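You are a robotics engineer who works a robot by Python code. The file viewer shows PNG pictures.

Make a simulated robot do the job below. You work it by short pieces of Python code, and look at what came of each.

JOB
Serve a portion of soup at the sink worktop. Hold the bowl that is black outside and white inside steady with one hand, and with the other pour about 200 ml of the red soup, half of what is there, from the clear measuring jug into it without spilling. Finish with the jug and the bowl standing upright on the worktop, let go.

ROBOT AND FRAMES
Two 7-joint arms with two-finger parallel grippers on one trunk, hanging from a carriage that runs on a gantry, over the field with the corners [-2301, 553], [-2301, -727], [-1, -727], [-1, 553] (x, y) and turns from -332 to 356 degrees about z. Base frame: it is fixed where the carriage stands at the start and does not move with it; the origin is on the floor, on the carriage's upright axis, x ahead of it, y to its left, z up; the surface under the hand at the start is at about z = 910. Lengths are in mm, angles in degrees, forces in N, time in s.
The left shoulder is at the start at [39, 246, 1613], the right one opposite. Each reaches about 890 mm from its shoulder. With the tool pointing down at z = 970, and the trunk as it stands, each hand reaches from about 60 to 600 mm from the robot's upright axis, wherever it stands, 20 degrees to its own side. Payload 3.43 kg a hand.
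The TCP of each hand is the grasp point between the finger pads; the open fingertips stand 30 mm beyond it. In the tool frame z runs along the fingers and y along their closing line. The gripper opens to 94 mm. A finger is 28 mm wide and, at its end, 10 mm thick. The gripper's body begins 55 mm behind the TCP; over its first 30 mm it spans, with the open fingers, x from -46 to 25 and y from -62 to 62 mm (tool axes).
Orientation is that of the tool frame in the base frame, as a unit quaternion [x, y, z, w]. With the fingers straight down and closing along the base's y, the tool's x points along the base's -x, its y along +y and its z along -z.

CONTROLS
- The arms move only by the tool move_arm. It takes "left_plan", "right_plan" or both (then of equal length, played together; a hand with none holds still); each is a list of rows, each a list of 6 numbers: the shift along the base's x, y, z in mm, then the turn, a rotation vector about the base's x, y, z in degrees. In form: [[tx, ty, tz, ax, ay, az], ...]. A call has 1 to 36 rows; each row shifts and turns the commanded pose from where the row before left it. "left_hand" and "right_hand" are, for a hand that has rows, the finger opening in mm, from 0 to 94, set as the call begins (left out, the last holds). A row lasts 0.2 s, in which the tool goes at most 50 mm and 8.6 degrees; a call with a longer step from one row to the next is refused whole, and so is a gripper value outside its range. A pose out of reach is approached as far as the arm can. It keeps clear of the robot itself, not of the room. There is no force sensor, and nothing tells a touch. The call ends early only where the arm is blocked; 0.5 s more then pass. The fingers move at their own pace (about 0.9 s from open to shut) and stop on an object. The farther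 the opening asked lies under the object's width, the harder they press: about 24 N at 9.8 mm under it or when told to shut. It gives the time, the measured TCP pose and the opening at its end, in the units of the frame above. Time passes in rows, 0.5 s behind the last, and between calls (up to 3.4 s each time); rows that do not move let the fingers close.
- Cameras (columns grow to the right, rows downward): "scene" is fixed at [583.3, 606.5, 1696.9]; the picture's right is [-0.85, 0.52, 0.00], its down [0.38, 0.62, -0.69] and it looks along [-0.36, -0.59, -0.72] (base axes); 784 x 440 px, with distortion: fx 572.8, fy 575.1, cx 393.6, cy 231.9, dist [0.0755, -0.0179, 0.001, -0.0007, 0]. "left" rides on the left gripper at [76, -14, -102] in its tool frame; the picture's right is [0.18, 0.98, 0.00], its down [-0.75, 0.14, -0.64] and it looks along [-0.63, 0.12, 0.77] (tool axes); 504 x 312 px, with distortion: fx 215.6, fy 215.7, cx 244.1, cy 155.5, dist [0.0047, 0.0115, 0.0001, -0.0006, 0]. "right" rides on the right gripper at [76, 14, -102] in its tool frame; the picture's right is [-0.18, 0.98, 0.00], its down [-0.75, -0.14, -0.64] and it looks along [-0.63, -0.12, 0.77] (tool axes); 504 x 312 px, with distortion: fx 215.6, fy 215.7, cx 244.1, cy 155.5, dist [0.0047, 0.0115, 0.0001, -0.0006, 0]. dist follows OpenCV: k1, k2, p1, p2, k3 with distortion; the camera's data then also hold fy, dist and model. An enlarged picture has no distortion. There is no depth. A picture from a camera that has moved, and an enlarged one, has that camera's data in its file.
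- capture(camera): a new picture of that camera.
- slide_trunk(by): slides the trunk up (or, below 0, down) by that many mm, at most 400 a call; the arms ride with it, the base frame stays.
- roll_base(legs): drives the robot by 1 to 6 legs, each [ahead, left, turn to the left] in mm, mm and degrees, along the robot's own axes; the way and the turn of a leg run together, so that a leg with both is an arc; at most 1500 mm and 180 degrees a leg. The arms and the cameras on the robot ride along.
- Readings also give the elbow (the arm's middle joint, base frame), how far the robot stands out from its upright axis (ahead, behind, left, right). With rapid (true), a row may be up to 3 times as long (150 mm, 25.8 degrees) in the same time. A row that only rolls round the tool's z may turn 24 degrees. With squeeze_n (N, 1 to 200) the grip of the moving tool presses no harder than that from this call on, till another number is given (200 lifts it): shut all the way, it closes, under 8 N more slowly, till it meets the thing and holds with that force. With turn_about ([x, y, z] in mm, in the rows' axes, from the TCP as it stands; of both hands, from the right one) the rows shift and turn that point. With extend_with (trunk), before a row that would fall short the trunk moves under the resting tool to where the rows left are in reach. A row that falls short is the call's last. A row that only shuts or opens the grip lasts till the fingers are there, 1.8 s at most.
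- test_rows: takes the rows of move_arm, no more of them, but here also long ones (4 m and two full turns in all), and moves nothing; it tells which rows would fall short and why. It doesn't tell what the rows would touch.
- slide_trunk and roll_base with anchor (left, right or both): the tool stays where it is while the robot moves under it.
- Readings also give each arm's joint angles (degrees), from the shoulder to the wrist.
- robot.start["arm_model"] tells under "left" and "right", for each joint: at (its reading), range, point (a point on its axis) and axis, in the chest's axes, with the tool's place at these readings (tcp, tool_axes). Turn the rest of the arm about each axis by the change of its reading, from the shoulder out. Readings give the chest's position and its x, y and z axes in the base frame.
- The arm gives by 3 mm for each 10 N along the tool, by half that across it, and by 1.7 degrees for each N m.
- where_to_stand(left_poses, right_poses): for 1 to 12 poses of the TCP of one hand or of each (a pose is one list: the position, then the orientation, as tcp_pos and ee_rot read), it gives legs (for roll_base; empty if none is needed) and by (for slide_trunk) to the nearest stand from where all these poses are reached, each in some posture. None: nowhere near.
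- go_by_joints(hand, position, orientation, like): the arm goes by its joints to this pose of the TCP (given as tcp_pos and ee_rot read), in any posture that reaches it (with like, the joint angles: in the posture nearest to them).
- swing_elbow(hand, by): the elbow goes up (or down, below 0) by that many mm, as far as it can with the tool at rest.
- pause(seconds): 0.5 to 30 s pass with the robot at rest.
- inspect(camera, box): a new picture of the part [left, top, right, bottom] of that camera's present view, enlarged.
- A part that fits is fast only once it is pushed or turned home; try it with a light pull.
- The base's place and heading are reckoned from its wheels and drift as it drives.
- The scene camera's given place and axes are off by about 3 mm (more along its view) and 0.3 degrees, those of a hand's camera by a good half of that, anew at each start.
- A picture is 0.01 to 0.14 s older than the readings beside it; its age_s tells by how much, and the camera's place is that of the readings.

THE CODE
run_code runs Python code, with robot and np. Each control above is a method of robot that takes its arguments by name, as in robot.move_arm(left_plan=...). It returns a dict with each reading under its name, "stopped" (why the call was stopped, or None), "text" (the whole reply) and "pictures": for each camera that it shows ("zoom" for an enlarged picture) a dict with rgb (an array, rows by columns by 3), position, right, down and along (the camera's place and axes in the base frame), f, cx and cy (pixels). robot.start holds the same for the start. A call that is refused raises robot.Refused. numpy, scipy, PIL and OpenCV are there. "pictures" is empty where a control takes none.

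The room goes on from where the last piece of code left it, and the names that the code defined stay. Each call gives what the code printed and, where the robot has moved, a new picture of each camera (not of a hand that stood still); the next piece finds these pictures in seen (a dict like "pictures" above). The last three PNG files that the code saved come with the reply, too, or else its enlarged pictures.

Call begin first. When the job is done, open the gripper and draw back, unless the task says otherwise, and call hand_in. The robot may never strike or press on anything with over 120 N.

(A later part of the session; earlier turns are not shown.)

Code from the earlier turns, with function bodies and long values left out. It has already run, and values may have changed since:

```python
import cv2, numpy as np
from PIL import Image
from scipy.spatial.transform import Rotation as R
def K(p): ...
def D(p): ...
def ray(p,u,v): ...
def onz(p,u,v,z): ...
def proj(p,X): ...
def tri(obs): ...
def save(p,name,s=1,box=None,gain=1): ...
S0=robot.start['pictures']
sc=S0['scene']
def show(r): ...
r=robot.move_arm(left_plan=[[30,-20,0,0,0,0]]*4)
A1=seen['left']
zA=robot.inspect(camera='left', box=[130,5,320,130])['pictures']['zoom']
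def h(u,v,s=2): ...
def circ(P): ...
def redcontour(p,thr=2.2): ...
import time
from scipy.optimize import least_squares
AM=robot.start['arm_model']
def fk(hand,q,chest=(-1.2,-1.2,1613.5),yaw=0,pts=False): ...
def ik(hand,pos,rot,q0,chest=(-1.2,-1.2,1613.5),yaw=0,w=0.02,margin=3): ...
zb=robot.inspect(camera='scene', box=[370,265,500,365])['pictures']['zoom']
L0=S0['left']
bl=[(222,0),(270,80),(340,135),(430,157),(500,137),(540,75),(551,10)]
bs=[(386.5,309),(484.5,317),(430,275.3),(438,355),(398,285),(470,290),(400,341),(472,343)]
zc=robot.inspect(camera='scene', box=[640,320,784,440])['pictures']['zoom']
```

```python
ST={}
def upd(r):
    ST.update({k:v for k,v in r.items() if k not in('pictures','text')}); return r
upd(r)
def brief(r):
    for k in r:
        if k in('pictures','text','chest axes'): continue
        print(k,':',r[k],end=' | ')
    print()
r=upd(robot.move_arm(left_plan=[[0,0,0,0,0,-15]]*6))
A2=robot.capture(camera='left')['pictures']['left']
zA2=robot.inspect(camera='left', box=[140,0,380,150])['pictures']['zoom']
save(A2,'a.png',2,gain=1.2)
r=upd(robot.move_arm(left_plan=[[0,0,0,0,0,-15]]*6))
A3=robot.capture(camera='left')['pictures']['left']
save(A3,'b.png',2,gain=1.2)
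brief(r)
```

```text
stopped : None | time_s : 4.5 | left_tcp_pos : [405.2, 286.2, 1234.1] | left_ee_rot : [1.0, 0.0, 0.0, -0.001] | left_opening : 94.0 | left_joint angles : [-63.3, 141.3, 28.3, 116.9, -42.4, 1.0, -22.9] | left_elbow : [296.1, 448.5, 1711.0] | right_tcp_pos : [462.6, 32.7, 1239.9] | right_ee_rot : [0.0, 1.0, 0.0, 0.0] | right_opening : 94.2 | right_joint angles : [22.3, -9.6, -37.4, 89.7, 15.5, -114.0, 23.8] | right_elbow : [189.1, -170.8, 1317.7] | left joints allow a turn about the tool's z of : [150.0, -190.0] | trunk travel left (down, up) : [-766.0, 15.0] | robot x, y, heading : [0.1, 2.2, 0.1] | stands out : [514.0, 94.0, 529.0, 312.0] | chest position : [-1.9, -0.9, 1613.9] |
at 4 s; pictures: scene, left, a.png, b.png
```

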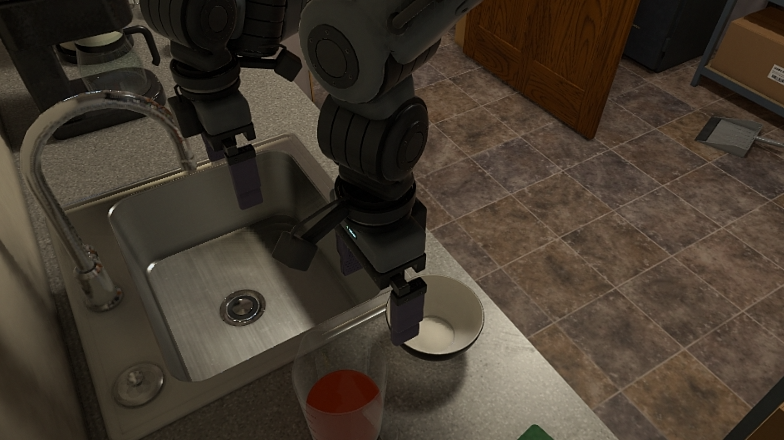

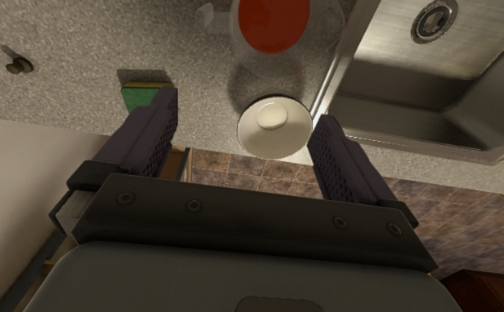

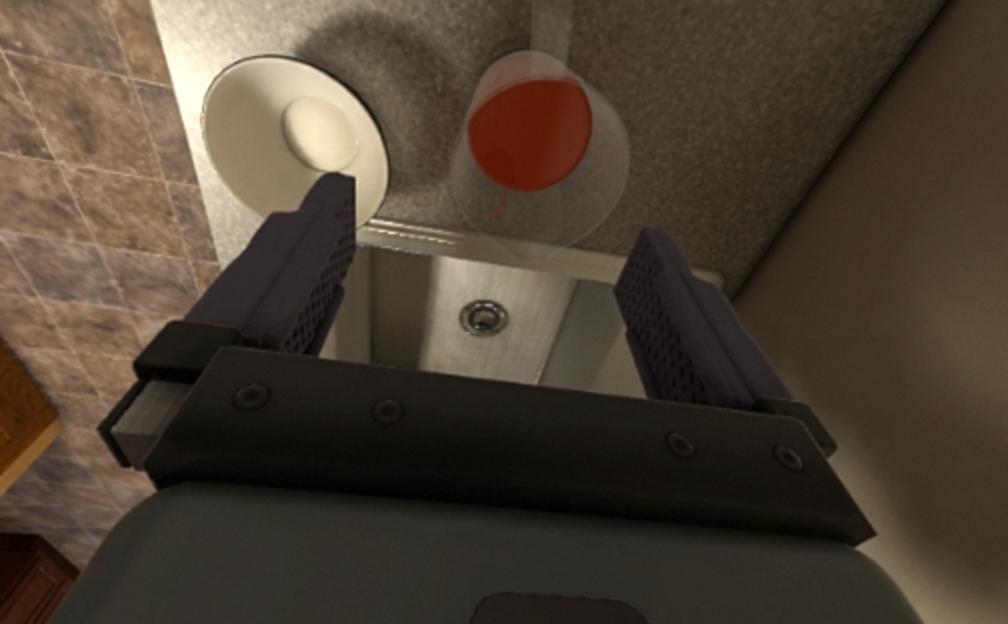

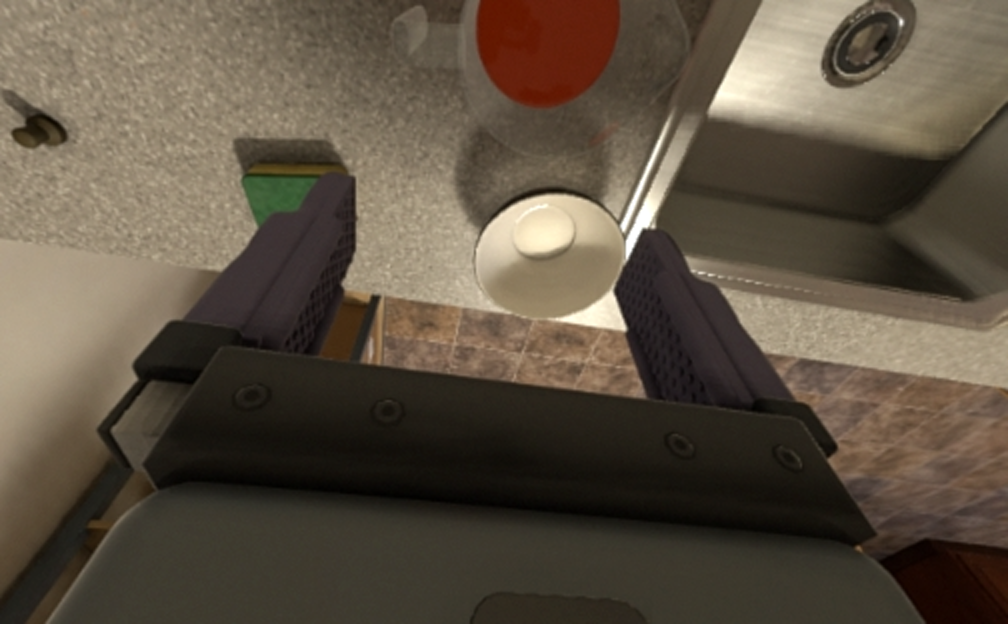

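```python
def planeline(p,a,b):
    n=np.cross(ray(p,*a),ray(p,*b));n/=np.linalg.norm(n);return n,n@p['position']
n1,d1=planeline(sc,(784,376),(724,440)); n2,d2=planeline(A3,h(378,297),h(358,362))
print(n1,n2)
for z in (0,500,1000,1500):
    print(z,np.linalg.solve(np.array([n1[:2],n2[:2]]),[d1-n1[2]*z,d2-n2[2]*z]))
print(onz(A3,*h(380,297),0))
d=ray(A3,*h(40,590));print(A3['position']+d*(900-A3['position'][1])/d[1])

def rotZX(z,x):
    z=np.array(z,float);z/=np.linalg.norm(z);x=np.array(x,float);x=x-z*(x@z);x/=np.linalg.norm(x)
    return np.c_[x,np.cross(z,x),z]
def Rv(ax,deg):
    ax=np.array(ax,float);return R.from_rotvec(ax/np.linalg.norm(ax)*np.radians(deg)).as_matrix()
def az(a): return np.array([np.cos(np.radians(a)),np.sin(np.radians(a)),0.])
Z=np.array([0,0,1.])
JC=np.array([441,255,910.]);HA=98
Rg=rotZX(az(HA-90)*np.cos(np.radians(30))-Z*0.5,Z)
Pg=JC+az(HA)*93+Z*100
SP=JC-az(HA)*71+Z*148
def pourpose(th,sp,ha):
    M=Rv(az(ha-90),th)@Rv(Z,ha-HA)
    return np.array(sp)+M@(Pg-SP),M@Rg
for ch in [(-200,100,1450),(-150,100,1500),(-200,50,1450),(-250,100,1400),(-100,100,1550)]:
  for ha in (98,115):
    print(ch,ha)
    q=np.array([0,20,0,90,0,-30,0.])
    for nm,(p,M) in [('grip',(Pg,Rg)),('lift',(Pg+Z*80,Rg))]+[(th,pourpose(th,(255,215,1100-th*1.3),ha)) for th in (0,25,50,72)]:
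        q,e=ik('left',p,M,q,ch,margin=8)
        print('  ',nm,p.round(),q.round(),round(e,1),fk('left',q,ch,pts=True)[2][3].round())
```

```text
[ 0.11400308 -0.99347524 -0.00319995] [0.19836094 0.98007994 0.00981027]
0 [-423.53319493  496.42973012]
500 [-434.23603824  493.59107731]
1000 [-444.93888156  490.7524245 ]
1500 [-455.64172487  487.91377169]
[-631.7754575   531.14205175    0.        ]
[-507.75386524  900.         1061.73085055]
(-200, 100, 1450) 98
   grip [ 428.  347. 1010.] [  34.   40.  -70.   87.   20.  -47. -116.] 0.0 [   5.  540. 1224.]
   lift [ 428.  347. 1090.] [  35.   45.  -62.   99.   11.  -56. -114.] 0.0 [   2.  564. 1245.]
   0 [ 232.  377. 1052.] [  13.   58.  -73.  122.   58.  -50. -143.] 0.0 [-106.  617. 1251.]
   25 [ 231.  382. 1093.] [  48.   59. -110.  124.   76.  -67. -164.] 40.2 [ -16.  620. 1308.]
   50 [ 235.  356. 1130.] [  83.   45. -132.  128.    0. -107. -100.] 12.4 [  91.  570. 1398.]
   72 [ 242.  310. 1148.] [  83.   40. -129.  123.    0. -107. -121.] 70.8 [ 109.  548. 1398.]
(-200, 100, 1450) 115
   grip [ 428.  347. 1010.] [  34.   40.  -70.   87.   20.  -47. -116.] 0.0 [   5.  540. 1224.]
   lift [ 428.  347. 1090.] [  35.   45.  -62.   99.   11.  -56. -114.] 0.0 [   2.  564. 1245.]
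   0 [ 186.  364. 1052.] [  -6.   41.  -56.  122.   76.  -44. -164.] 32.5 [-173.  550. 1178.]
   25 [ 184.  368. 1093.] [  70.   52. -123.  130.    0. -107.  -74.] 19.5 [  50.  596. 1356.]
   50 [ 195.  344. 1130.] [  68.   54. -114.  128.    0. -107. -104.] 83.7 [  42.  602. 1354.]
   72 [ 214.  302. 1148.] [  71.   47. -114.  121.    0. -107. -125.] 138.3 [  74.  573. 1354.]
(-150, 100, 1500) 98
   grip [ 428.  347. 1010.] [  24.   38.  -67.   87.   31.  -42. -124.] 0.0 [  16.  532. 1245.]
   lift [ 428.  347. 1090.] [  25.   44.  -63.  101.   27.  -52. -126.] 0.0 [  15.  562. 1269.]
   0 [ 232.  377. 1052.] [   2.   55.  -72.  118.   64.  -40. -146.] 0.0 [ -92.  605. 1280.]
   25 [ 231.  382. 1093.] [  27.   59.  -98.  121.   76.  -54. -164.] 52.1 [ -21.  620. 1319.]
   50 [ 235.  356. 1130.] [  80.   42. -139.  127.   -4. -107.  -87.] 31.2 [ 149.  556. 1431.]
   72 [ 242.  310. 1148.] [  80.   37. -136.  122.    0. -107. -112.] 90.4 [ 165.  534. 1430.]
(-150, 100, 1500) 115
   grip [ 428.  347. 1010.] [  24.   38.  -67.   87.   31.  -42. -124.] 0.0 [  16.  532. 1245.]
   lift [ 428.  347. 1090.] [  25.   44.  -63.  101.   27.  -52. -126.] 0.0 [  15.  562. 1269.]
   0 [ 186.  364. 1052.] [ -17.   36.  -54.  118.   76.  -33. -164.] 18.0 [-178.  523. 1218.]
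   25 [ 184.  368. 1093.] [   1.   55.  -71.  121.   76.  -51. -164.] 115.1 [ -95.  608. 1283.]
   50 [ 195.  344. 1130.] [  68.   50. -125.  127.    0. -107.  -93.] 93.5 [ 101.  591. 1394.]
   72 [ 214.  302. 1148.] [  67.   45. -121.  120.    0. -107. -116.] 150.3 [ 122.  567. 1386.]
(-200, 50, 1450) 98
   grip [ 428.  347. 1010.] [  29.   43.  -61.   87.   16.  -42. -117.] 0.0 [ -20.  509. 1225.]
   lift [ 428.  347. 1090.] [  30.   49.  -54.   99.    6.  -50. -113.] 0.0 [ -23.  534. 1249.]
   0 [ 232.  377. 1052.] [   7.   66.  -65.  122.   47.  -46. -131.] 0.0 [-128.  595. 1291.]
   25 [ 231.  382. 1093.] [  44.   64. -107.  125.   76.  -62. -164.] 18.1 [ -44.  588. 1318.]
   50 [ 235.  356. 1130.] [  89.   49. -139.  129.   -5. -104.  -93.] 0.0 [  75.  540. 1421.]
   72 [ 242.  310. 1148.] [  89.   44. -137.  125.    0. -107. -117.] 51.2 [  98.  516. 1421.]
(-200, 50, 1450) 115
   grip [ 428.  347. 1010.] [  29.   43.  -61.   87.   16.  -42. -117.] 0.0 [ -20.  509. 1225.]
   lift [ 428.  347. 1090.] [  30.   49.  -54.   99.    6.  -50. -113.] 0.0 [ -23.  534. 1249.]
   0 [ 186.  364. 1052.] [  -9.   46.  -52.  124.   76.  -46. -164.] 9.4 [-181.  521. 1196.]
   25 [ 184.  368. 1093.] [  25.   65.  -84.  127.   76.  -68. -164.] 86.4 [ -85.  589. 1295.]
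   50 [ 195.  344. 1130.] [  73.   58. -121.  130.    0. -107. -101.] 59.2 [  27.  570. 1376.]
   72 [ 214.  302. 1148.] [  75.   53. -119.  124.    0. -107. -123.] 116.0 [  56.  549. 1376.]
(-250, 100, 1400) 98
   grip [ 428.  347. 1010.] [  43.   39.  -69.   85.    8.  -49. -107.] 0.0 [ -11.  538. 1201.]
   lift [ 428.  347. 1090.] [  44.   42.  -60.   94.   -5.  -56. -104.] 0.0 [ -12.  555. 1218.]
   0 [ 232.  377. 1052.] [  27.   62.  -76.  124.   43.  -59. -130.] 0.0 [-118.  630. 1237.]
   25 [ 231.  382. 1093.] [  92.   53. -139.  128.   19.  -86.  -98.] 0.1 [   9.  606. 1386.]
   50 [ 235.  356. 1130.] [  88.   45. -130.  127.   16. -106. -120.] 0.0 [  44.  570. 1371.]
   72 [ 242.  310. 1148.] [  83.   42. -119.  121.    0. -107. -131.] 50.6 [  55.  554. 1353.]
(-250, 100, 1400) 115
   grip [ 428.  347. 1010.] [  43.   39.  -69.   85.    8.  -49. -107.] 0.0 [ -11.  538. 1201.]
   lift [ 428.  347. 1090.] [  44.   42.  -60.   94.   -5.  -56. -104.] 0.0 [ -12.  555. 1218.]
   0 [ 186.  364. 1052.] [  64.   56. -105.  129.  -29.  -95.  -38.] 0.0 [ -19.  610. 1300.]
   25 [ 184.  368. 1093.] [  63.   55. -103.  130.   -0. -107.  -89.] 10.1 [ -20.  607. 1294.]
   50 [ 195.  344. 1130.] [  65.   54. -101.  127.    0. -107. -115.] 74.1 [ -11.  603. 1301.]
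   72 [ 214.  302. 1148.] [  72.   46. -106.  119.    0. -107. -134.] 124.7 [  30.  571. 1313.]
(-100, 100, 1550) 98
   grip [ 428.  347. 1010.] [  14.   35.  -64.   84.   38.  -35. -130.] 0.0 [  26.  518. 1269.]
   lift [ 428.  347. 1090.] [  15.   42.  -62.  100.   38.  -45. -135.] 0.0 [  24.  552. 1293.]
   0 [ 232.  377. 1052.] [  -7.   51.  -71.  112.   66.  -31. -146.] 0.0 [ -79.  590. 1313.]
   25 [ 231.  382. 1093.] [   6.   55.  -85.  115.   76.  -40. -164.] 54.8 [ -33.  606. 1332.]
   50 [ 235.  356. 1130.] [  64.   42. -139.  113.   76.  -86. -160.] 138.1 [ 170.  556. 1413.]
   72 [ 242.  310. 1148.] [  73.   34. -139.  118.   -2. -107. -103.] 108.3 [ 213.  520. 1444.]
(-100, 100, 1550) 115
   grip [ 428.  347. 1010.] [  14.   35.  -64.   84.   38.  -35. -130.] 0.0 [  26.  518. 1269.]
   lift [ 428.  347. 1090.] [  15.   42.  -62.  100.   38.  -45. -135.] 0.0 [  24.  552. 1293.]
   0 [ 186.  364. 1052.] [ -25.   31.  -53.  112.   76.  -24. -163.] 0.0 [-169.  497. 1266.]
   25 [ 184.  368. 1093.] [ -19.   43.  -59.  112.   76.  -31. -164.] 105.6 [-132.  560. 1295.]
   50 [ 195.  344. 1130.] [  63.   46. -131.  123.    0. -107.  -83.] 102.3 [ 157.  573. 1417.]
   72 [ 214.  302. 1148.] [  61.   42. -125.  116.    0. -107. -107.] 159.9 [ 169.  552. 1405.]
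at 4 s; pictures: none, as the robot has not moved
```

```python
import itertools
def margin(hand,q):
    rg=np.array(AM[hand]['range']);return np.min(np.minimum(q-rg[:,0],rg[:,1]-q))
def ik2(hand,pos,rot,q0,chest,yaw=0,wc=0.05,wq=0.02):
    rg=np.array(AM[hand]['range']);lo=rg[:,0]+1;hi=rg[:,1]-1;mid=rg.mean(1);half=(rg[:,1]-rg[:,0])/2
    q0=np.clip(q0,lo+1e-3,hi-1e-3)
    def f(q):
        p,Rm=fk(hand,q,chest,yaw)
        return np.r_[p-pos,R.from_matrix(Rm@rot.T).as_rotvec()*300,wq*(q-q0),wc*np.maximum(0,np.abs(q-mid)-(half-40))]
    s=least_squares(f,q0,bounds=(lo,hi),max_nfev=25,xtol=1e-3,ftol=1e-3)
    return s.x,np.linalg.norm(s.fun[:6])
t0=time.time();res=[]
for pitch,ha,ch in itertools.product((22,32),(45,60,75),[(-200,100,1400),(-200,0,1400),(-120,50,1450),(-250,150,1350)]):
    Rg=rotZX(az(HA-90)*np.cos(np.radians(pitch))-Z*np.sin(np.radians(pitch)),Z)
    q=np.array([30,40,-60,90,10,-45,-110.]);out=[]
    for nm,(p,M) in [('grip',(Pg,Rg))]+[(th,pourpose(th,(255,205,1100-th*1.3),ha)) for th in (0,25,50,72)]:
        q,e=ik2('left',p,M,q,ch)
        out.append((q.copy(),e))
    print(pitch,ha,ch,'err',round(max(e for q,e in out),1),'margin',[round(margin('left',q)) for q,e in out],out[0][0].round(),out[-1][0].round())
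print(time.time()-t0)
```

```text
22 45 (-200, 100, 1400) err 47.0 margin [46, 45, 33, 9, 1] [  33.   41.  -69.   92.   33.  -46. -126.] [  99.   51. -146.  120.   44.  -34. -171.]
22 45 (-200, 0, 1400) err 44.0 margin [52, 52, 34, 10, 1] [  28.   51.  -61.   92.   22.  -37. -117.] [  98.   68. -146.  115.   40.  -15. -171.]
22 45 (-120, 50, 1450) err 99.1 margin [41, 41, 27, 1, 1] [  21.   49.  -69.   97.   43.  -38. -128.] [  89.   64. -146.  118.   46.  -17. -171.]
22 45 (-250, 150, 1350) err 5.1 margin [48, 47, 37, 18, 1] [  42.   34.  -70.   88.   26.  -53. -124.] [ 103.   40. -146.  118.   48.  -44. -171.]
22 60 (-200, 100, 1400) err 65.8 margin [46, 34, 27, 1, 1] [  33.   41.  -69.   92.   33.  -46. -126.] [ 100.   48. -146.  126.   46.  -57. -171.]
22 60 (-200, 0, 1400) err 64.5 margin [52, 40, 32, 6, 1] [  28.   51.  -61.   92.   22.  -37. -117.] [ 101.   69. -146.  123.   38.  -36. -171.]
22 60 (-120, 50, 1450) err 119.6 margin [41, 32, 24, 1, 1] [  21.   49.  -69.   97.   43.  -38. -128.] [  95.   65. -146.  130.   39.  -43. -171.]
22 60 (-250, 150, 1350) err 22.7 margin [48, 35, 29, 12, 1] [  42.   34.  -70.   88.   26.  -53. -124.] [ 104.   36. -146.  122.   51.  -66. -171.]
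22 75 (-200, 100, 1400) err 28.2 margin [46, 24, 19, 1, 3] [  33.   41.  -69.   92.   33.  -46. -126.] [ 103.   30. -144.  130.  -31. -103.  -87.]
22 75 (-200, 0, 1400) err 81.7 margin [52, 30, 23, 1, 1] [  28.   51.  -61.   92.   22.  -37. -117.] [ 102.   66. -146.  129.   40.  -59. -171.]
22 75 (-120, 50, 1450) err 136.6 margin [41, 25, 14, 1, 1] [  21.   49.  -69.   97.   43.  -38. -128.] [  97.   59. -146.  135.   41.  -70. -171.]
22 75 (-250, 150, 1350) err 1.3 margin [48, 25, 20, 1, 6] [  42.   34.  -70.   88.   26.  -53. -124.] [ 108.   28. -141.  127.   -1.  -94. -118.]
32 45 (-200, 100, 1400) err 43.5 margin [49, 43, 34, 9, 1] [  33.   42.  -61.   95.   11.  -53. -115.] [ 100.   46. -146.  123.   44.  -52. -171.]
32 45 (-200, 0, 1400) err 46.5 margin [50, 50, 35, 11, 1] [  30.   53.  -55.   94.    2.  -43. -107.] [ 102.   66. -146.  121.   36.  -32. -171.]
32 45 (-120, 50, 1450) err 99.2 margin [42, 38, 28, 1, 1] [  23.   52.  -65.  102.   24.  -47. -118.] [  96.   62. -146.  128.   36.  -41. -171.]
32 45 (-250, 150, 1350) err 0.2 margin [54, 48, 39, 21, 1] [  40.   33.  -58.   90.    4.  -59. -115.] [ 103.   36. -146.  119.   48.  -59. -171.]
32 60 (-200, 100, 1400) err 56.4 margin [49, 32, 24, 1, 1] [  33.   42.  -61.   95.   11.  -53. -115.] [ 100.   40. -146.  126.   49.  -75. -171.]
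32 60 (-200, 0, 1400) err 59.5 margin [50, 38, 29, 7, 1] [  30.   53.  -55.   94.    2.  -43. -107.] [ 102.   64. -146.  127.   38.  -54. -171.]
32 60 (-120, 50, 1450) err 112.5 margin [42, 29, 20, 1, 1] [  23.   52.  -65.  102.   24.  -47. -118.] [  97.   57. -146.  133.   40.  -64. -171.]
32 60 (-250, 150, 1350) err 0.1 margin [54, 35, 28, 22, 12] [  40.   33.  -58.   90.    4.  -59. -115.] [ 109.   29. -135.  124.  -26.  -84. -100.]
32 75 (-200, 100, 1400) err 21.5 margin [49, 22, 16, 1, 9] [  33.   42.  -61.   95.   11.  -53. -115.] [  95.   36. -135.  130.  -13. -106. -112.]
32 75 (-200, 0, 1400) err 71.3 margin [50, 27, 20, 1, 1] [  30.   53.  -55.   94.    2.  -43. -107.] [ 102.   58. -146.  130.   44.  -77. -171.]
32 75 (-120, 50, 1450) err 58.2 margin [42, 21, 14, 1, 1] [  23.   52.  -65.  102.   24.  -47. -118.] [  92.   37. -146.  134.  -26. -114.  -90.]
32 75 (-250, 150, 1350) err 0.0 margin [54, 24, 19, 18, 12] [  40.   33.  -58.   90.    4.  -59. -115.] [  80.   38. -104.  124.  -26. -103. -123.]
6.4964375495910645
at 4 s; pictures: none, as the robot has not moved
```

```python
t0=time.time()
for pitch,ha,ch in itertools.product((38,),(35,50,65,80),[(-200,100,1400),(-200,0,1400),(-120,50,1450),(-250,150,1350),(-220,120,1450),(-250,50,1400)]):
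    Rg=rotZX(az(HA-90)*np.cos(np.radians(pitch))-Z*np.sin(np.radians(pitch)),-Z)
    q=np.array([30,40,-60,90,10,-45,70.]);out=[]
    for nm,(p,M) in [('grip',(Pg,Rg))]+[(th,pourpose(th,(255,205,1100-th*1.3),ha)) for th in (0,25,50,72)]:
        q,e=ik2('left',p,M,q,ch)
        out.append((q.copy(),e))
    print(pitch,ha,ch,'err',round(max(e for q,e in out),1),'margin',[round(margin('left',q)) for q,e in out],out[0][0].round(),out[1][0].round(),out[-1][0].round(),fk('left',q,ch,pts=True)[2][3].round())
print(time.time()-t0)
```

```text
38 35 (-200, 100, 1400) err 0.1 margin [49, 44, 40, 27, 21] [ 31.  41. -53.  95.  -4. -56.  71.] [ 45.  52. -56.  91. -40.   1.  55.] [ 33.  56. -70. 123.  30. -36. -29.] [ -37.  612. 1227.]
38 35 (-200, 0, 1400) err 0.1 margin [50, 42, 44, 30, 22] [ 31.  52. -50.  94. -12. -45.  79.] [ 45.  59. -55.  85. -42.  14.  50.] [ 26.  72. -63. 122.  24. -24. -16.] [ -88.  559. 1287.]
38 35 (-120, 50, 1450) err 0.0 margin [41, 43, 31, 21, 16] [ 23.  53. -60. 103.   9. -51.  71.] [ 38.  65. -66. 101. -25.   6.  54.] [ 20.  66. -76. 128.  45. -24. -35.] [ -16.  594. 1299.]
38 35 (-250, 150, 1350) err 0.0 margin [53, 36, 46, 33, 25] [ 38.  30. -48.  89. -10. -62.  67.] [ 54.  42. -55.  84. -48.  -2.  57.] [ 50.  49. -77. 119.  21. -45. -19.] [ -17.  632. 1198.]
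38 35 (-220, 120, 1450) err 0.0 margin [57, 51, 48, 36, 31] [ 34.  34. -59.  84.   3. -51.  68.] [ 48.  46. -66.  82. -33.   4.  52.] [ 38.  50. -80. 113.  35. -32. -28.] [ -29.  606. 1262.]
38 35 (-250, 50, 1400) err 0.0 margin [60, 39, 52, 38, 29] [ 36.  40. -50.  84. -12. -47.  72.] [ 51.  49. -58.  75. -45.  10.  48.] [ 36.  60. -67. 115.  19. -29. -17.] [ -85.  575. 1251.]
38 50 (-200, 100, 1400) err 0.1 margin [49, 40, 29, 21, 19] [ 31.  41. -53.  95.  -4. -56.  71.] [ 35.  60. -53. 104. -30. -12.  65.] [ 27.  48. -72. 125.  58. -46. -53.] [ -37.  577. 1182.]
38 50 (-200, 0, 1400) err 0.0 margin [50, 46, 34, 23, 17] [ 31.  52. -50.  94. -12. -45.  79.] [ 33.  69. -50.  98. -29.   2.  62.] [ 23.  67. -65. 127.  43. -39. -29.] [ -87.  548. 1260.]
38 50 (-120, 50, 1450) err 0.1 margin [41, 33, 23, 15, 13] [ 23.  53. -60. 103.   9. -51.  71.] [ 26.  73. -61. 111. -12.  -6.  62.] [  3.  55. -62. 131.  60. -29. -55.] [ -55.  559. 1235.]
38 50 (-250, 150, 1350) err 0.1 margin [53, 40, 35, 26, 25] [ 38.  30. -48.  89. -10. -62.  67.] [ 41.  47. -44.  99. -44. -19.  66.] [ 53.  42. -89. 119.  59. -60. -44.] [   9.  598. 1185.]
38 50 (-220, 120, 1450) err 0.0 margin [57, 49, 38, 30, 27] [ 34.  34. -59.  84.   3. -51.  68.] [ 38.  54. -61.  95. -24. -11.  61.] [ 28.  42. -75. 115.  57. -41. -49.] [ -46.  571. 1213.]
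38 50 (-250, 50, 1400) err 0.0 margin [60, 49, 41, 30, 25] [ 36.  40. -50.  84. -12. -47.  72.] [ 39.  57. -51.  91. -35.  -3.  60.] [ 34.  56. -71. 119.  40. -44. -30.] [ -82.  561. 1230.]
38 65 (-200, 100, 1400) err 0.1 margin [49, 28, 21, 17, 13] [ 31.  41. -53.  95.  -4. -56.  71.] [ 27.  66. -51. 116. -20. -27.  73.] [  5.  24. -50. 126.  71. -37. -88.] [-109.  460. 1083.]
38 65 (-200, 0, 1400) err 0.1 margin [50, 34, 25, 17, 16] [ 31.  52. -50.  94. -12. -45.  79.] [ 24.  77. -51. 110. -16. -12.  74.] [ 12.  53. -57. 128.  68. -45. -59.] [ -97.  500. 1182.]
38 65 (-120, 50, 1450) err 0.1 margin [41, 24, 16, 11, 12] [ 23.  53. -60. 103.   9. -51.  71.] [ 19.  79. -64. 120.   3. -20.  67.] [-10.  37. -50. 132.  71. -26. -76.] [-111.  481. 1166.]
38 65 (-250, 150, 1350) err 0.0 margin [53, 32, 26, 21, 19] [ 38.  30. -48.  89. -10. -62.  67.] [ 31.  52. -40. 112. -38. -35.  76.] [  83.   39. -104.  122.  -30.  -96.   59.] [  70.  584. 1306.]
38 65 (-220, 120, 1450) err 0.1 margin [57, 37, 29, 27, 1] [ 34.  34. -59.  84.   3. -51.  68.] [ 25.  57. -53. 107. -15. -27.  66.] [ 23.  30. -73. 113.  83. -41. -72.] [ -52.  510. 1170.]
38 65 (-250, 50, 1400) err 0.1 margin [60, 40, 31, 24, 12] [ 36.  40. -50.  84. -12. -47.  72.] [ 29.  64. -47. 104. -25. -18.  71.] [ 28.  44. -69. 119.  72. -51. -61.] [ -76.  509. 1171.]
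38 80 (-200, 100, 1400) err 1.3 margin [49, 19, 14, 13, 1] [ 31.  41. -53.  95.  -4. -56.  71.] [ 19.  69. -52. 125.  -8. -45.  77.] [  84.   39. -123.  128.   -5. -114.   53.] [ 118.  537. 1354.]
38 80 (-200, 0, 1400) err 0.3 margin [50, 24, 16, 8, 13] [ 31.  52. -50.  94. -12. -45.  79.] [ 20.  83. -55. 120.  -4. -28.  82.] [ -6.  19. -32. 129.  71. -33. -93.] [-167.  343. 1074.]
38 80 (-120, 50, 1450) err 0.1 margin [41, 17, 11, 9, 12] [ 23.  53. -60. 103.   9. -51.  71.] [  8.  80. -64. 127.  20. -35.  65.] [-26.   7. -33. 132.  62. -12. -94.] [-203.  321. 1134.]
38 80 (-250, 150, 1350) err 0.2 margin [53, 22, 19, 16, 1] [ 38.  30. -48.  89. -10. -62.  67.] [ 21.  51. -34. 122. -35. -54.  82.] [  64.   35.  -86.  120.  -30. -114.   49.] [  57.  565. 1223.]
38 80 (-220, 120, 1450) err 0.1 margin [57, 28, 23, 22, 3] [ 34.  34. -59.  84.   3. -51.  68.] [ 22.  61. -60. 116.   1. -44.  69.] [  73.   34. -114.  117.  -20. -112.   64.] [  99.  534. 1351.]
38 80 (-250, 50, 1400) err 0.1 margin [60, 29, 23, 20, 12] [ 36.  40. -50.  84. -12. -47.  72.] [ 23.  69. -49. 115. -15. -35.  80.] [  78.   48. -109.  122.  -29. -103.   66.] [  33.  527. 1340.]
6.071030616760254
at 4 s; pictures: none, as the robot has not moved
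```

```python
CH=(-230,90,1450)
BC=np.array([255,201,910.])
def bowlpose(a,tilt,side):
    z=-az(a)*np.sin(np.radians(tilt))-Z*np.cos(np.radians(tilt))
    return BC+az(a)*74+Z*72, rotZX(z,az(a+90*side))
for a in (270,250,230):
  for side in (1,-1):
    p,M=bowlpose(a,22,side)
    best=None
    for q0 in ([30,20,-50,90,0,-60,0],[30,40,50,90,0,60,0],[30,20,-50,90,0,-60,120],[30,20,-50,90,0,-60,-120],[10,70,-60,90,0,0,0]):
        q,e=ik2('right',p,M,np.array(q0,float),CH)
        if e<1: print(a,side,q.round(),round(margin('right',q)),fk('right',q,CH,pts=True)[2][3].round())
r=upd(robot.roll_base(legs=[[-230,88,0]]));brief(r)
```

```text
270 1 [ 65.  14. -92.  74. -56.  -8. -37.] 28 [ 115. -208. 1308.]
270 1 [ 35.   2. -35.  66. -80. -50. -67.] 4 [  27. -149. 1188.]
270 1 [  70.   14. -100.   75.  -51.   -4.  -33.] 33 [ 124. -206. 1329.]
270 -1 [ 16. -22.   3.  75. -53. -90.  56.] 1 [ -71.  -31. 1157.]
270 -1 [ 38.   5. -42.  67. -78. -44. 116.] 6 [  39. -163. 1198.]
270 -1 [ 46.  10. -58.  69. -73. -30. 125.] 11 [  66. -189. 1228.]
250 1 [ 57.  17. -84.  84. -57. -26. -19.] 27 [  91. -227. 1272.]
250 1 [ 49.  16. -72.  83. -63. -33. -26.] 21 [  67. -222. 1237.]
250 1 [ 30.   7. -42.  80. -73. -53. -44.] 11 [ 1.000e+00 -1.760e+02  1.169e+03]
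250 1 [ 63.  17. -94.  85. -52. -21. -13.] 32 [ 107. -226. 1300.]
250 -1 [  3. -20. -16.  90.   1. -86.  34.] 3 [-143.  -35. 1136.]
250 -1 [ 24.   1. -30.  80. -75. -63. 127.] 9 [ -28. -145. 1151.]
250 -1 [  86.    8. -128.   89.  -30.   -7. -171.] 1 [ 147. -179. 1409.]
250 -1 [ 33.   9. -46.  81. -72. -50. 139.] 12 [  11. -186. 1178.]
230 1 [ 34.  11. -57.  88. -65. -55. -16.] 19 [  11. -198. 1179.]
230 1 [ 31.  10. -53.  88. -65. -58. -19.] 19 [ 1.000e+00 -1.930e+02  1.171e+03]
230 1 [  4.  -8. -27.  94. -20. -80. -93.] 15 [-142.  -98. 1118.]
230 1 [ 59.  16. -91.  90. -55. -36.   8.] 29 [  96. -217. 1276.]
230 -1 [  0. -12. -30.  95.  16. -80.  52.] 11 [-160.  -68. 1123.]
230 -1 [  9.  -4. -28.  92. -46. -77. 115.] 19 [-108. -120. 1122.]
230 -1 [  75.   11. -112.   92.  -44.  -25. -157.] 15 [ 133. -194. 1352.]
230 -1 [  2.  -8. -28.  95. -12. -80.  80.] 15 [-148.  -92. 1119.]
stopped : None | time_s : 6.5 | left_tcp_pos : [169.4, 374.4, 1235.1] | left_ee_rot : [1.0, -0.001, 0.0, -0.002] | left_opening : 94.0 | left_joint angles : [-63.1, 141.3, 28.3, 116.9, -42.4, 1.2, -22.9] | left_elbow : [63.6, 535.0, 1713.4] | right_tcp_pos : [228.6, 120.7, 1240.8] | right_ee_rot : [0.002, 1.0, 0.0, 0.0] | right_opening : 94.2 | right_joint angles : [22.4, -9.6, -37.4, 89.7, 15.6, -114.0, 23.8] | right_elbow : [-46.6, -84.8, 1320.0] | trunk travel left (down, up) : [-766.0, 15.0] | robot x, y, heading : [-235.5, 87.3, -0.1] | stands out : [514.0, 94.0, 529.0, 312.0] | chest position : [-235.8, 89.8, 1612.5] |
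at 6 s; pictures: scene, right, left
```

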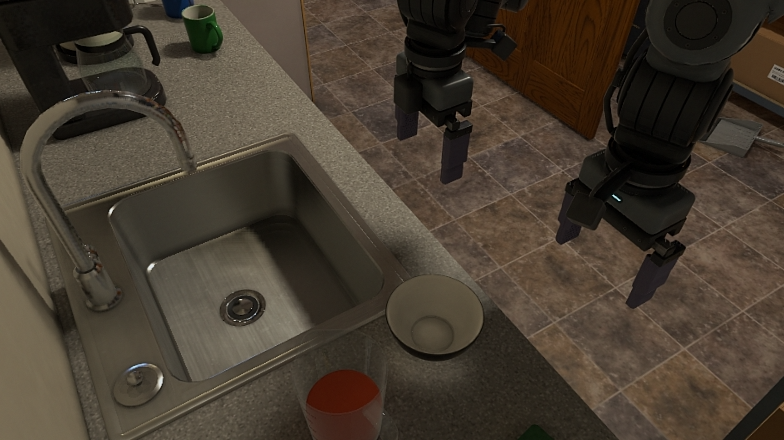

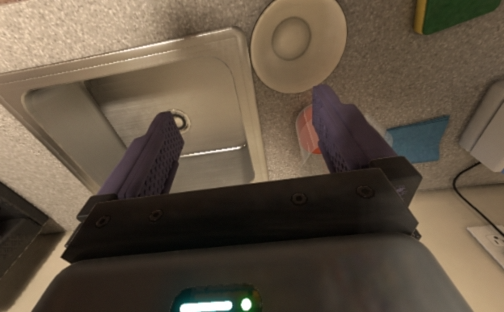

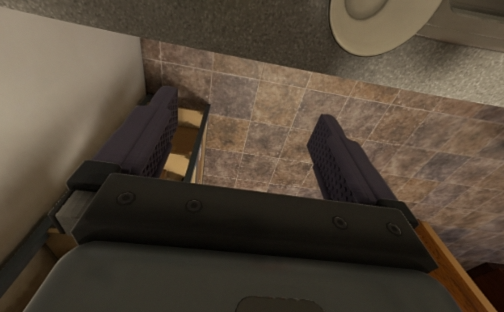

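```python
SC1=seen['scene'];R1=seen['right']
zR1=robot.inspect(camera='right', box=[215,0,385,106])['pictures']['zoom']
zS1=robot.inspect(camera='scene', box=[370,265,500,365])['pictures']['zoom']
def quat(M): return R.from_matrix(M).as_quat().round(5).tolist()
PITCH=38
Rg=rotZX(az(HA-90)*np.cos(np.radians(PITCH))-Z*np.sin(np.radians(PITCH)),-Z)
p=np.array([290,360,1260.])
q,e=ik2('left',p,Rg,np.array([34,34,-59,84,3,-51,68.]),ST['chest position'])
print(q.round(),e,fk('left',q,ST['chest position'],pts=True)[2][3].round())
r=upd(robot.move_arm(right_plan=[[0,-35,0,0,0,0]]*2))
zR2=robot.inspect(camera='right', box=[250,0,420,106])['pictures']['zoom']
try:
    r=upd(robot.go_by_joints(hand='left',position=p.tolist(),orientation=quat(Rg),like=q.round(1).tolist()));brief(r)
except robot.Refused as ex: print('refused',ex)
save(zR1,'a.png',2,gain=1.3);save(zS1,'b.png',1.5,gain=1.5)
```

```text
[ 16.  53. -44. 119.  -2. -63.  71.] 0.05475029172936777 [-114.  595. 1407.]
stopped : None | time_s : 11.1 | left_tcp_pos : [289.2, 359.6, 1260.6] | left_ee_rot : [-0.063, 0.897, 0.03, 0.437] | left_opening : 94.0 | left_joint angles : [13.8, 52.3, -41.9, 118.5, -0.4, -63.1, 68.2] | left_elbow : [-120.8, 592.8, 1401.7] | right_tcp_pos : [226.1, 64.5, 1238.4] | right_ee_rot : [0.002, 1.0, 0.0, 0.0] | right_opening : 94.2 | right_joint angles : [17.5, -6.7, -29.4, 96.6, 6.8, -115.3, 23.8] | right_elbow : [-70.3, -101.4, 1301.7] | trunk travel left (down, up) : [-766.0, 15.0] | robot x, y, heading : [-234.5, 90.6, -0.1] | stands out : [564.0, 94.0, 585.0, 310.0] | chest position : [-235.8, 90.0, 1614.8] |
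at 11 s; pictures: scene, right, left, a.png, b.png
```

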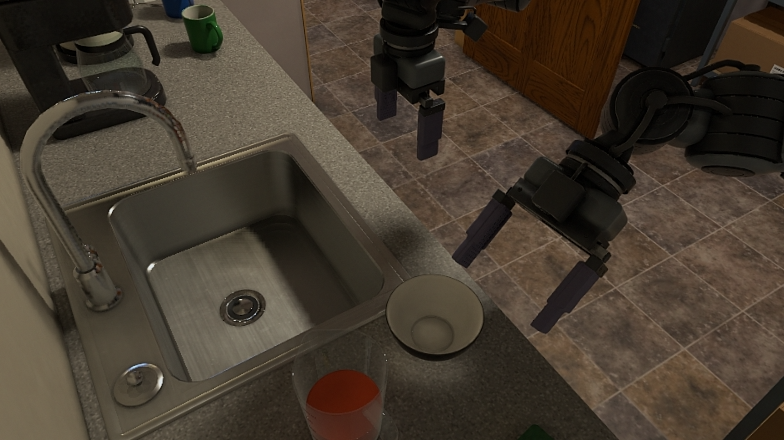

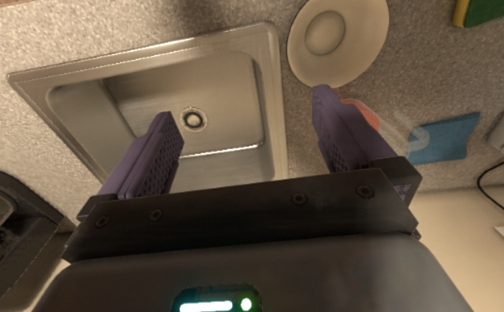

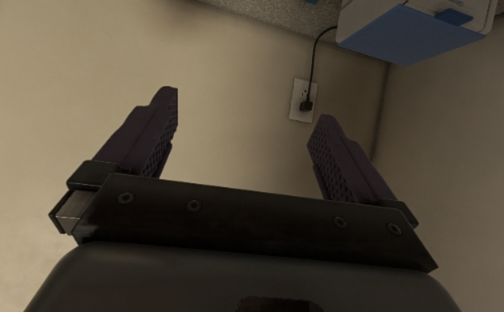

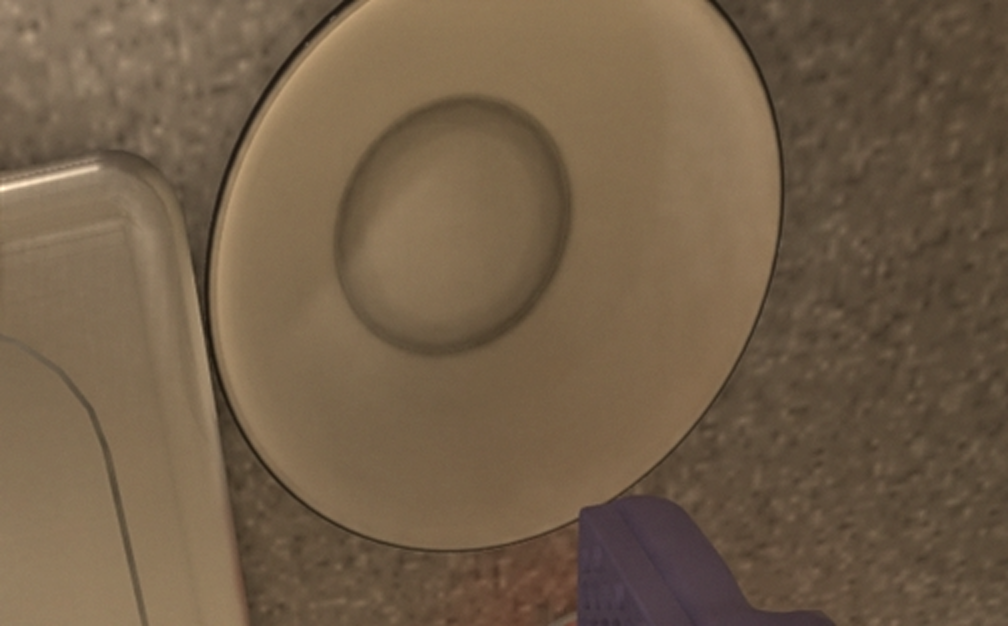

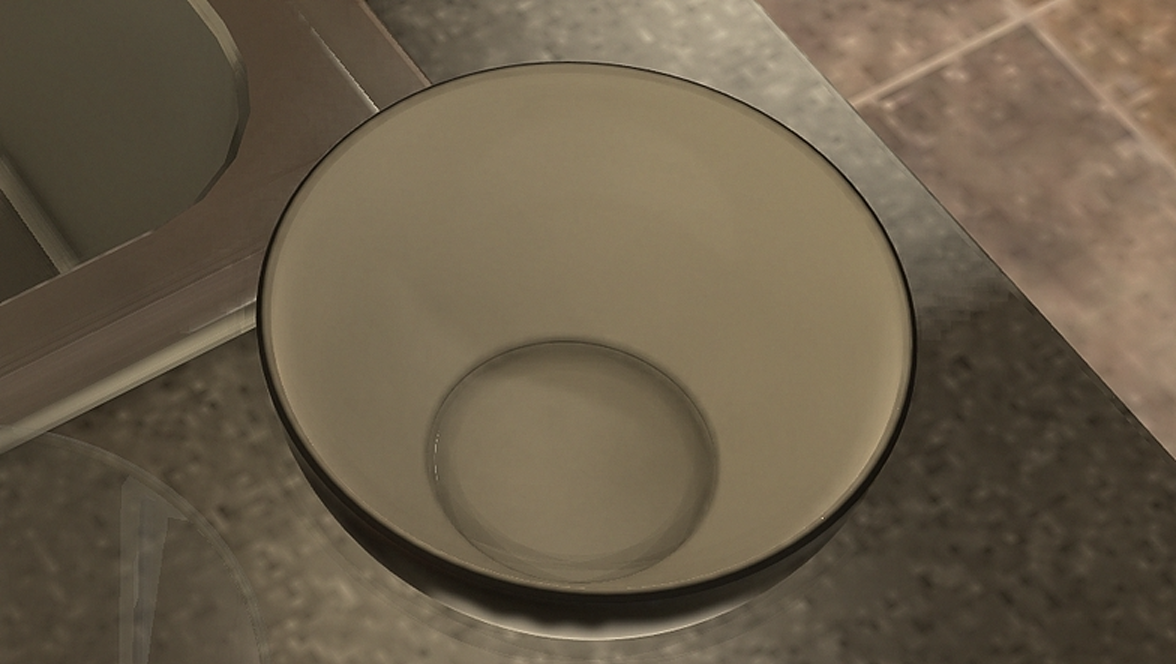

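```python
def pose(hand):
    return np.array(ST[hand+'_tcp_pos']),R.from_quat(ST[hand+'_ee_rot']).as_matrix()
def rows(p0,M0,p1,M1,step=25,ang=5,n=None,ease=False):
    dp=np.array(p1)-p0;rv=np.degrees(R.from_matrix(M1@M0.T).as_rotvec())
    if n is None: n=int(max(1,np.ceil(np.linalg.norm(dp)/step),np.ceil(np.linalg.norm(rv)/ang)))
    s=np.linspace(0,1,n+1)
    if ease: s=(1-np.cos(np.pi*s))/2
    return [np.r_[dp*d,rv*d].round(4).tolist() for d in np.diff(s)]
def go(hand,p,M=None,step=25,ang=5,n=None,ease=False,**kw):
    p0,M0=pose(hand)
    if M is None: M=M0
    r=upd(robot.move_arm(**{hand+'_plan':rows(p0,M0,p,M,step,ang,n,ease)},**kw))
    p1,M1=pose(hand)
    print(hand,'at',p1,'err',(p1-p).round(1),np.degrees(R.from_matrix(M1@M.T).as_rotvec()).round(1),'open',r[hand+'_opening'],'q',r[hand+'_joint angles'],'elbow',r[hand+'_elbow'],'stopped',r['stopped'],'t',r['time_s'])
    return r
r=upd(robot.slide_trunk(by=-160));brief(r)
r=go('left',[200,350,1030],Rg)
B1=robot.capture(camera='left')['pictures']['left']
def saveflip(p,name,s=1,gain=1):
    im=np.clip(p['rgb'].astype(float)*gain,0,255).astype(np.uint8)[::-1,::-1]
    Image.fromarray(cv2.resize(im,None,fx=s,fy=s,interpolation=cv2.INTER_CUBIC)).save(name)
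save(B1,'a.png',3,gain=1.3)
```

```text
stopped : None | time_s : 13.7 | left_tcp_pos : [289.6, 359.5, 1100.0] | left_ee_rot : [-0.062, 0.896, 0.031, 0.438] | left_opening : 94.0 | left_joint angles : [13.9, 52.5, -41.9, 118.8, -0.8, -63.3, 68.6] | left_elbow : [-115.1, 591.6, 1241.7] | right_tcp_pos : [227.1, 62.9, 1079.3] | right_ee_rot : [0.002, 1.0, 0.0, 0.0] | right_opening : 94.2 | right_joint angles : [17.5, -6.8, -29.2, 96.8, 6.4, -115.5, 24.0] | right_elbow : [-69.3, -101.5, 1141.0] | trunk travel left (down, up) : [-606.0, 175.0] | robot x, y, heading : [-234.5, 90.6, -0.1] | stands out : [564.0, 94.0, 585.0, 310.0] | chest position : [-236.1, 91.0, 1453.9] | 
left at [ 199.6  351.7 1029.8] err [-0.4  1.7 -0.2] [ 0.1 -0.1 -0. ] open 94.0 q [11.3, 56.0, -66.9, 120.9, 43.1, -57.0, 45.7] elbow [-139.5, 599.9, 1247.5] stopped None t 15.7
at 16 s; pictures: scene, right, left, a.png
```

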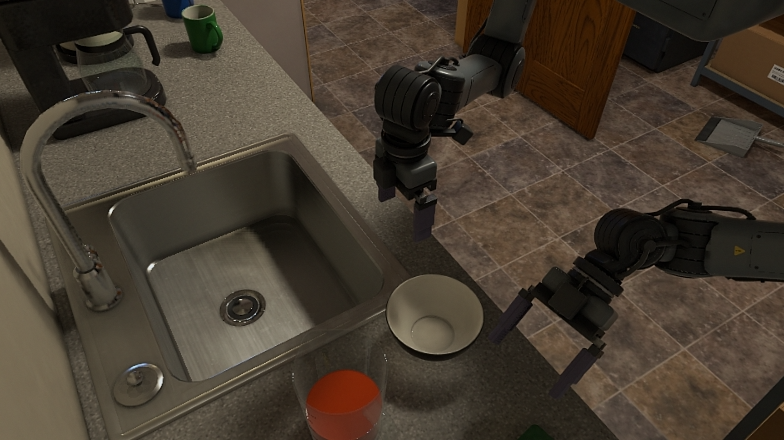

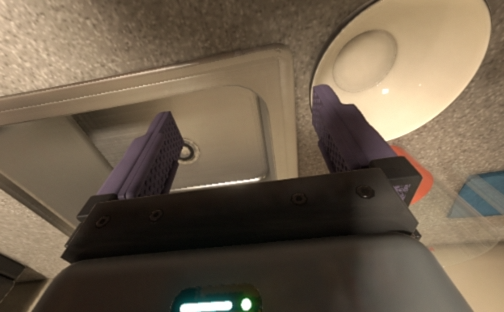

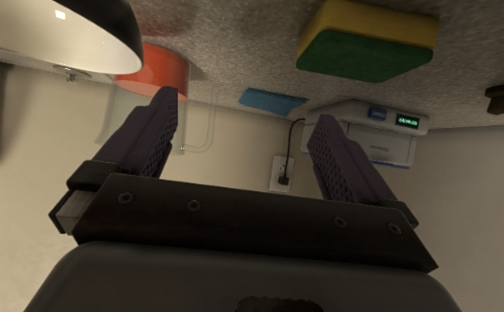

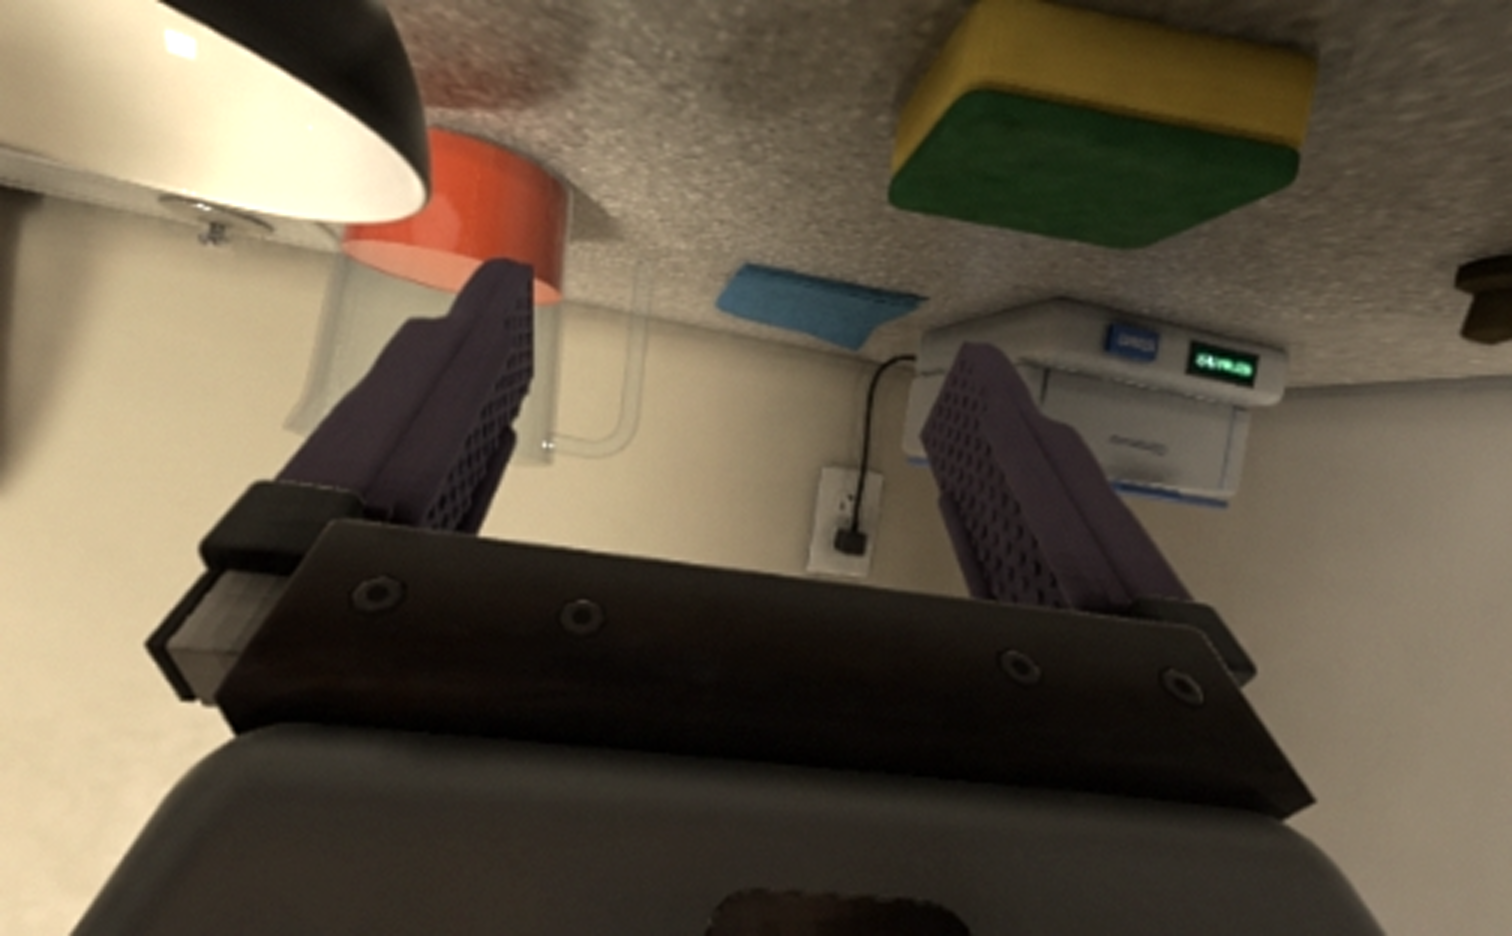

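```python
zB1=robot.inspect(camera='left', box=[85,35,235,165])['pictures']['zoom']
save(zB1,'a.png',2.5,gain=1.3)
r=go('left',[270,265,1050],Rg)
B2=robot.capture(camera='left')['pictures']['left']
zB2=robot.inspect(camera='left', box=[160,20,340,175])['pictures']['zoom']
save(zB2,'b.png',2.5,gain=1.3)
```

```text
left at [ 271.6  263.6 1050.8] err [ 1.6 -1.4  0.8] [-0.2  0.3  0.1] open 94.0 q [22.0, 38.3, -67.0, 111.3, 43.2, -66.4, 37.7] elbow [-76.6, 524.3, 1195.1] stopped None t 17.2
at 17 s; pictures: scene, left, a.png, b.png
```

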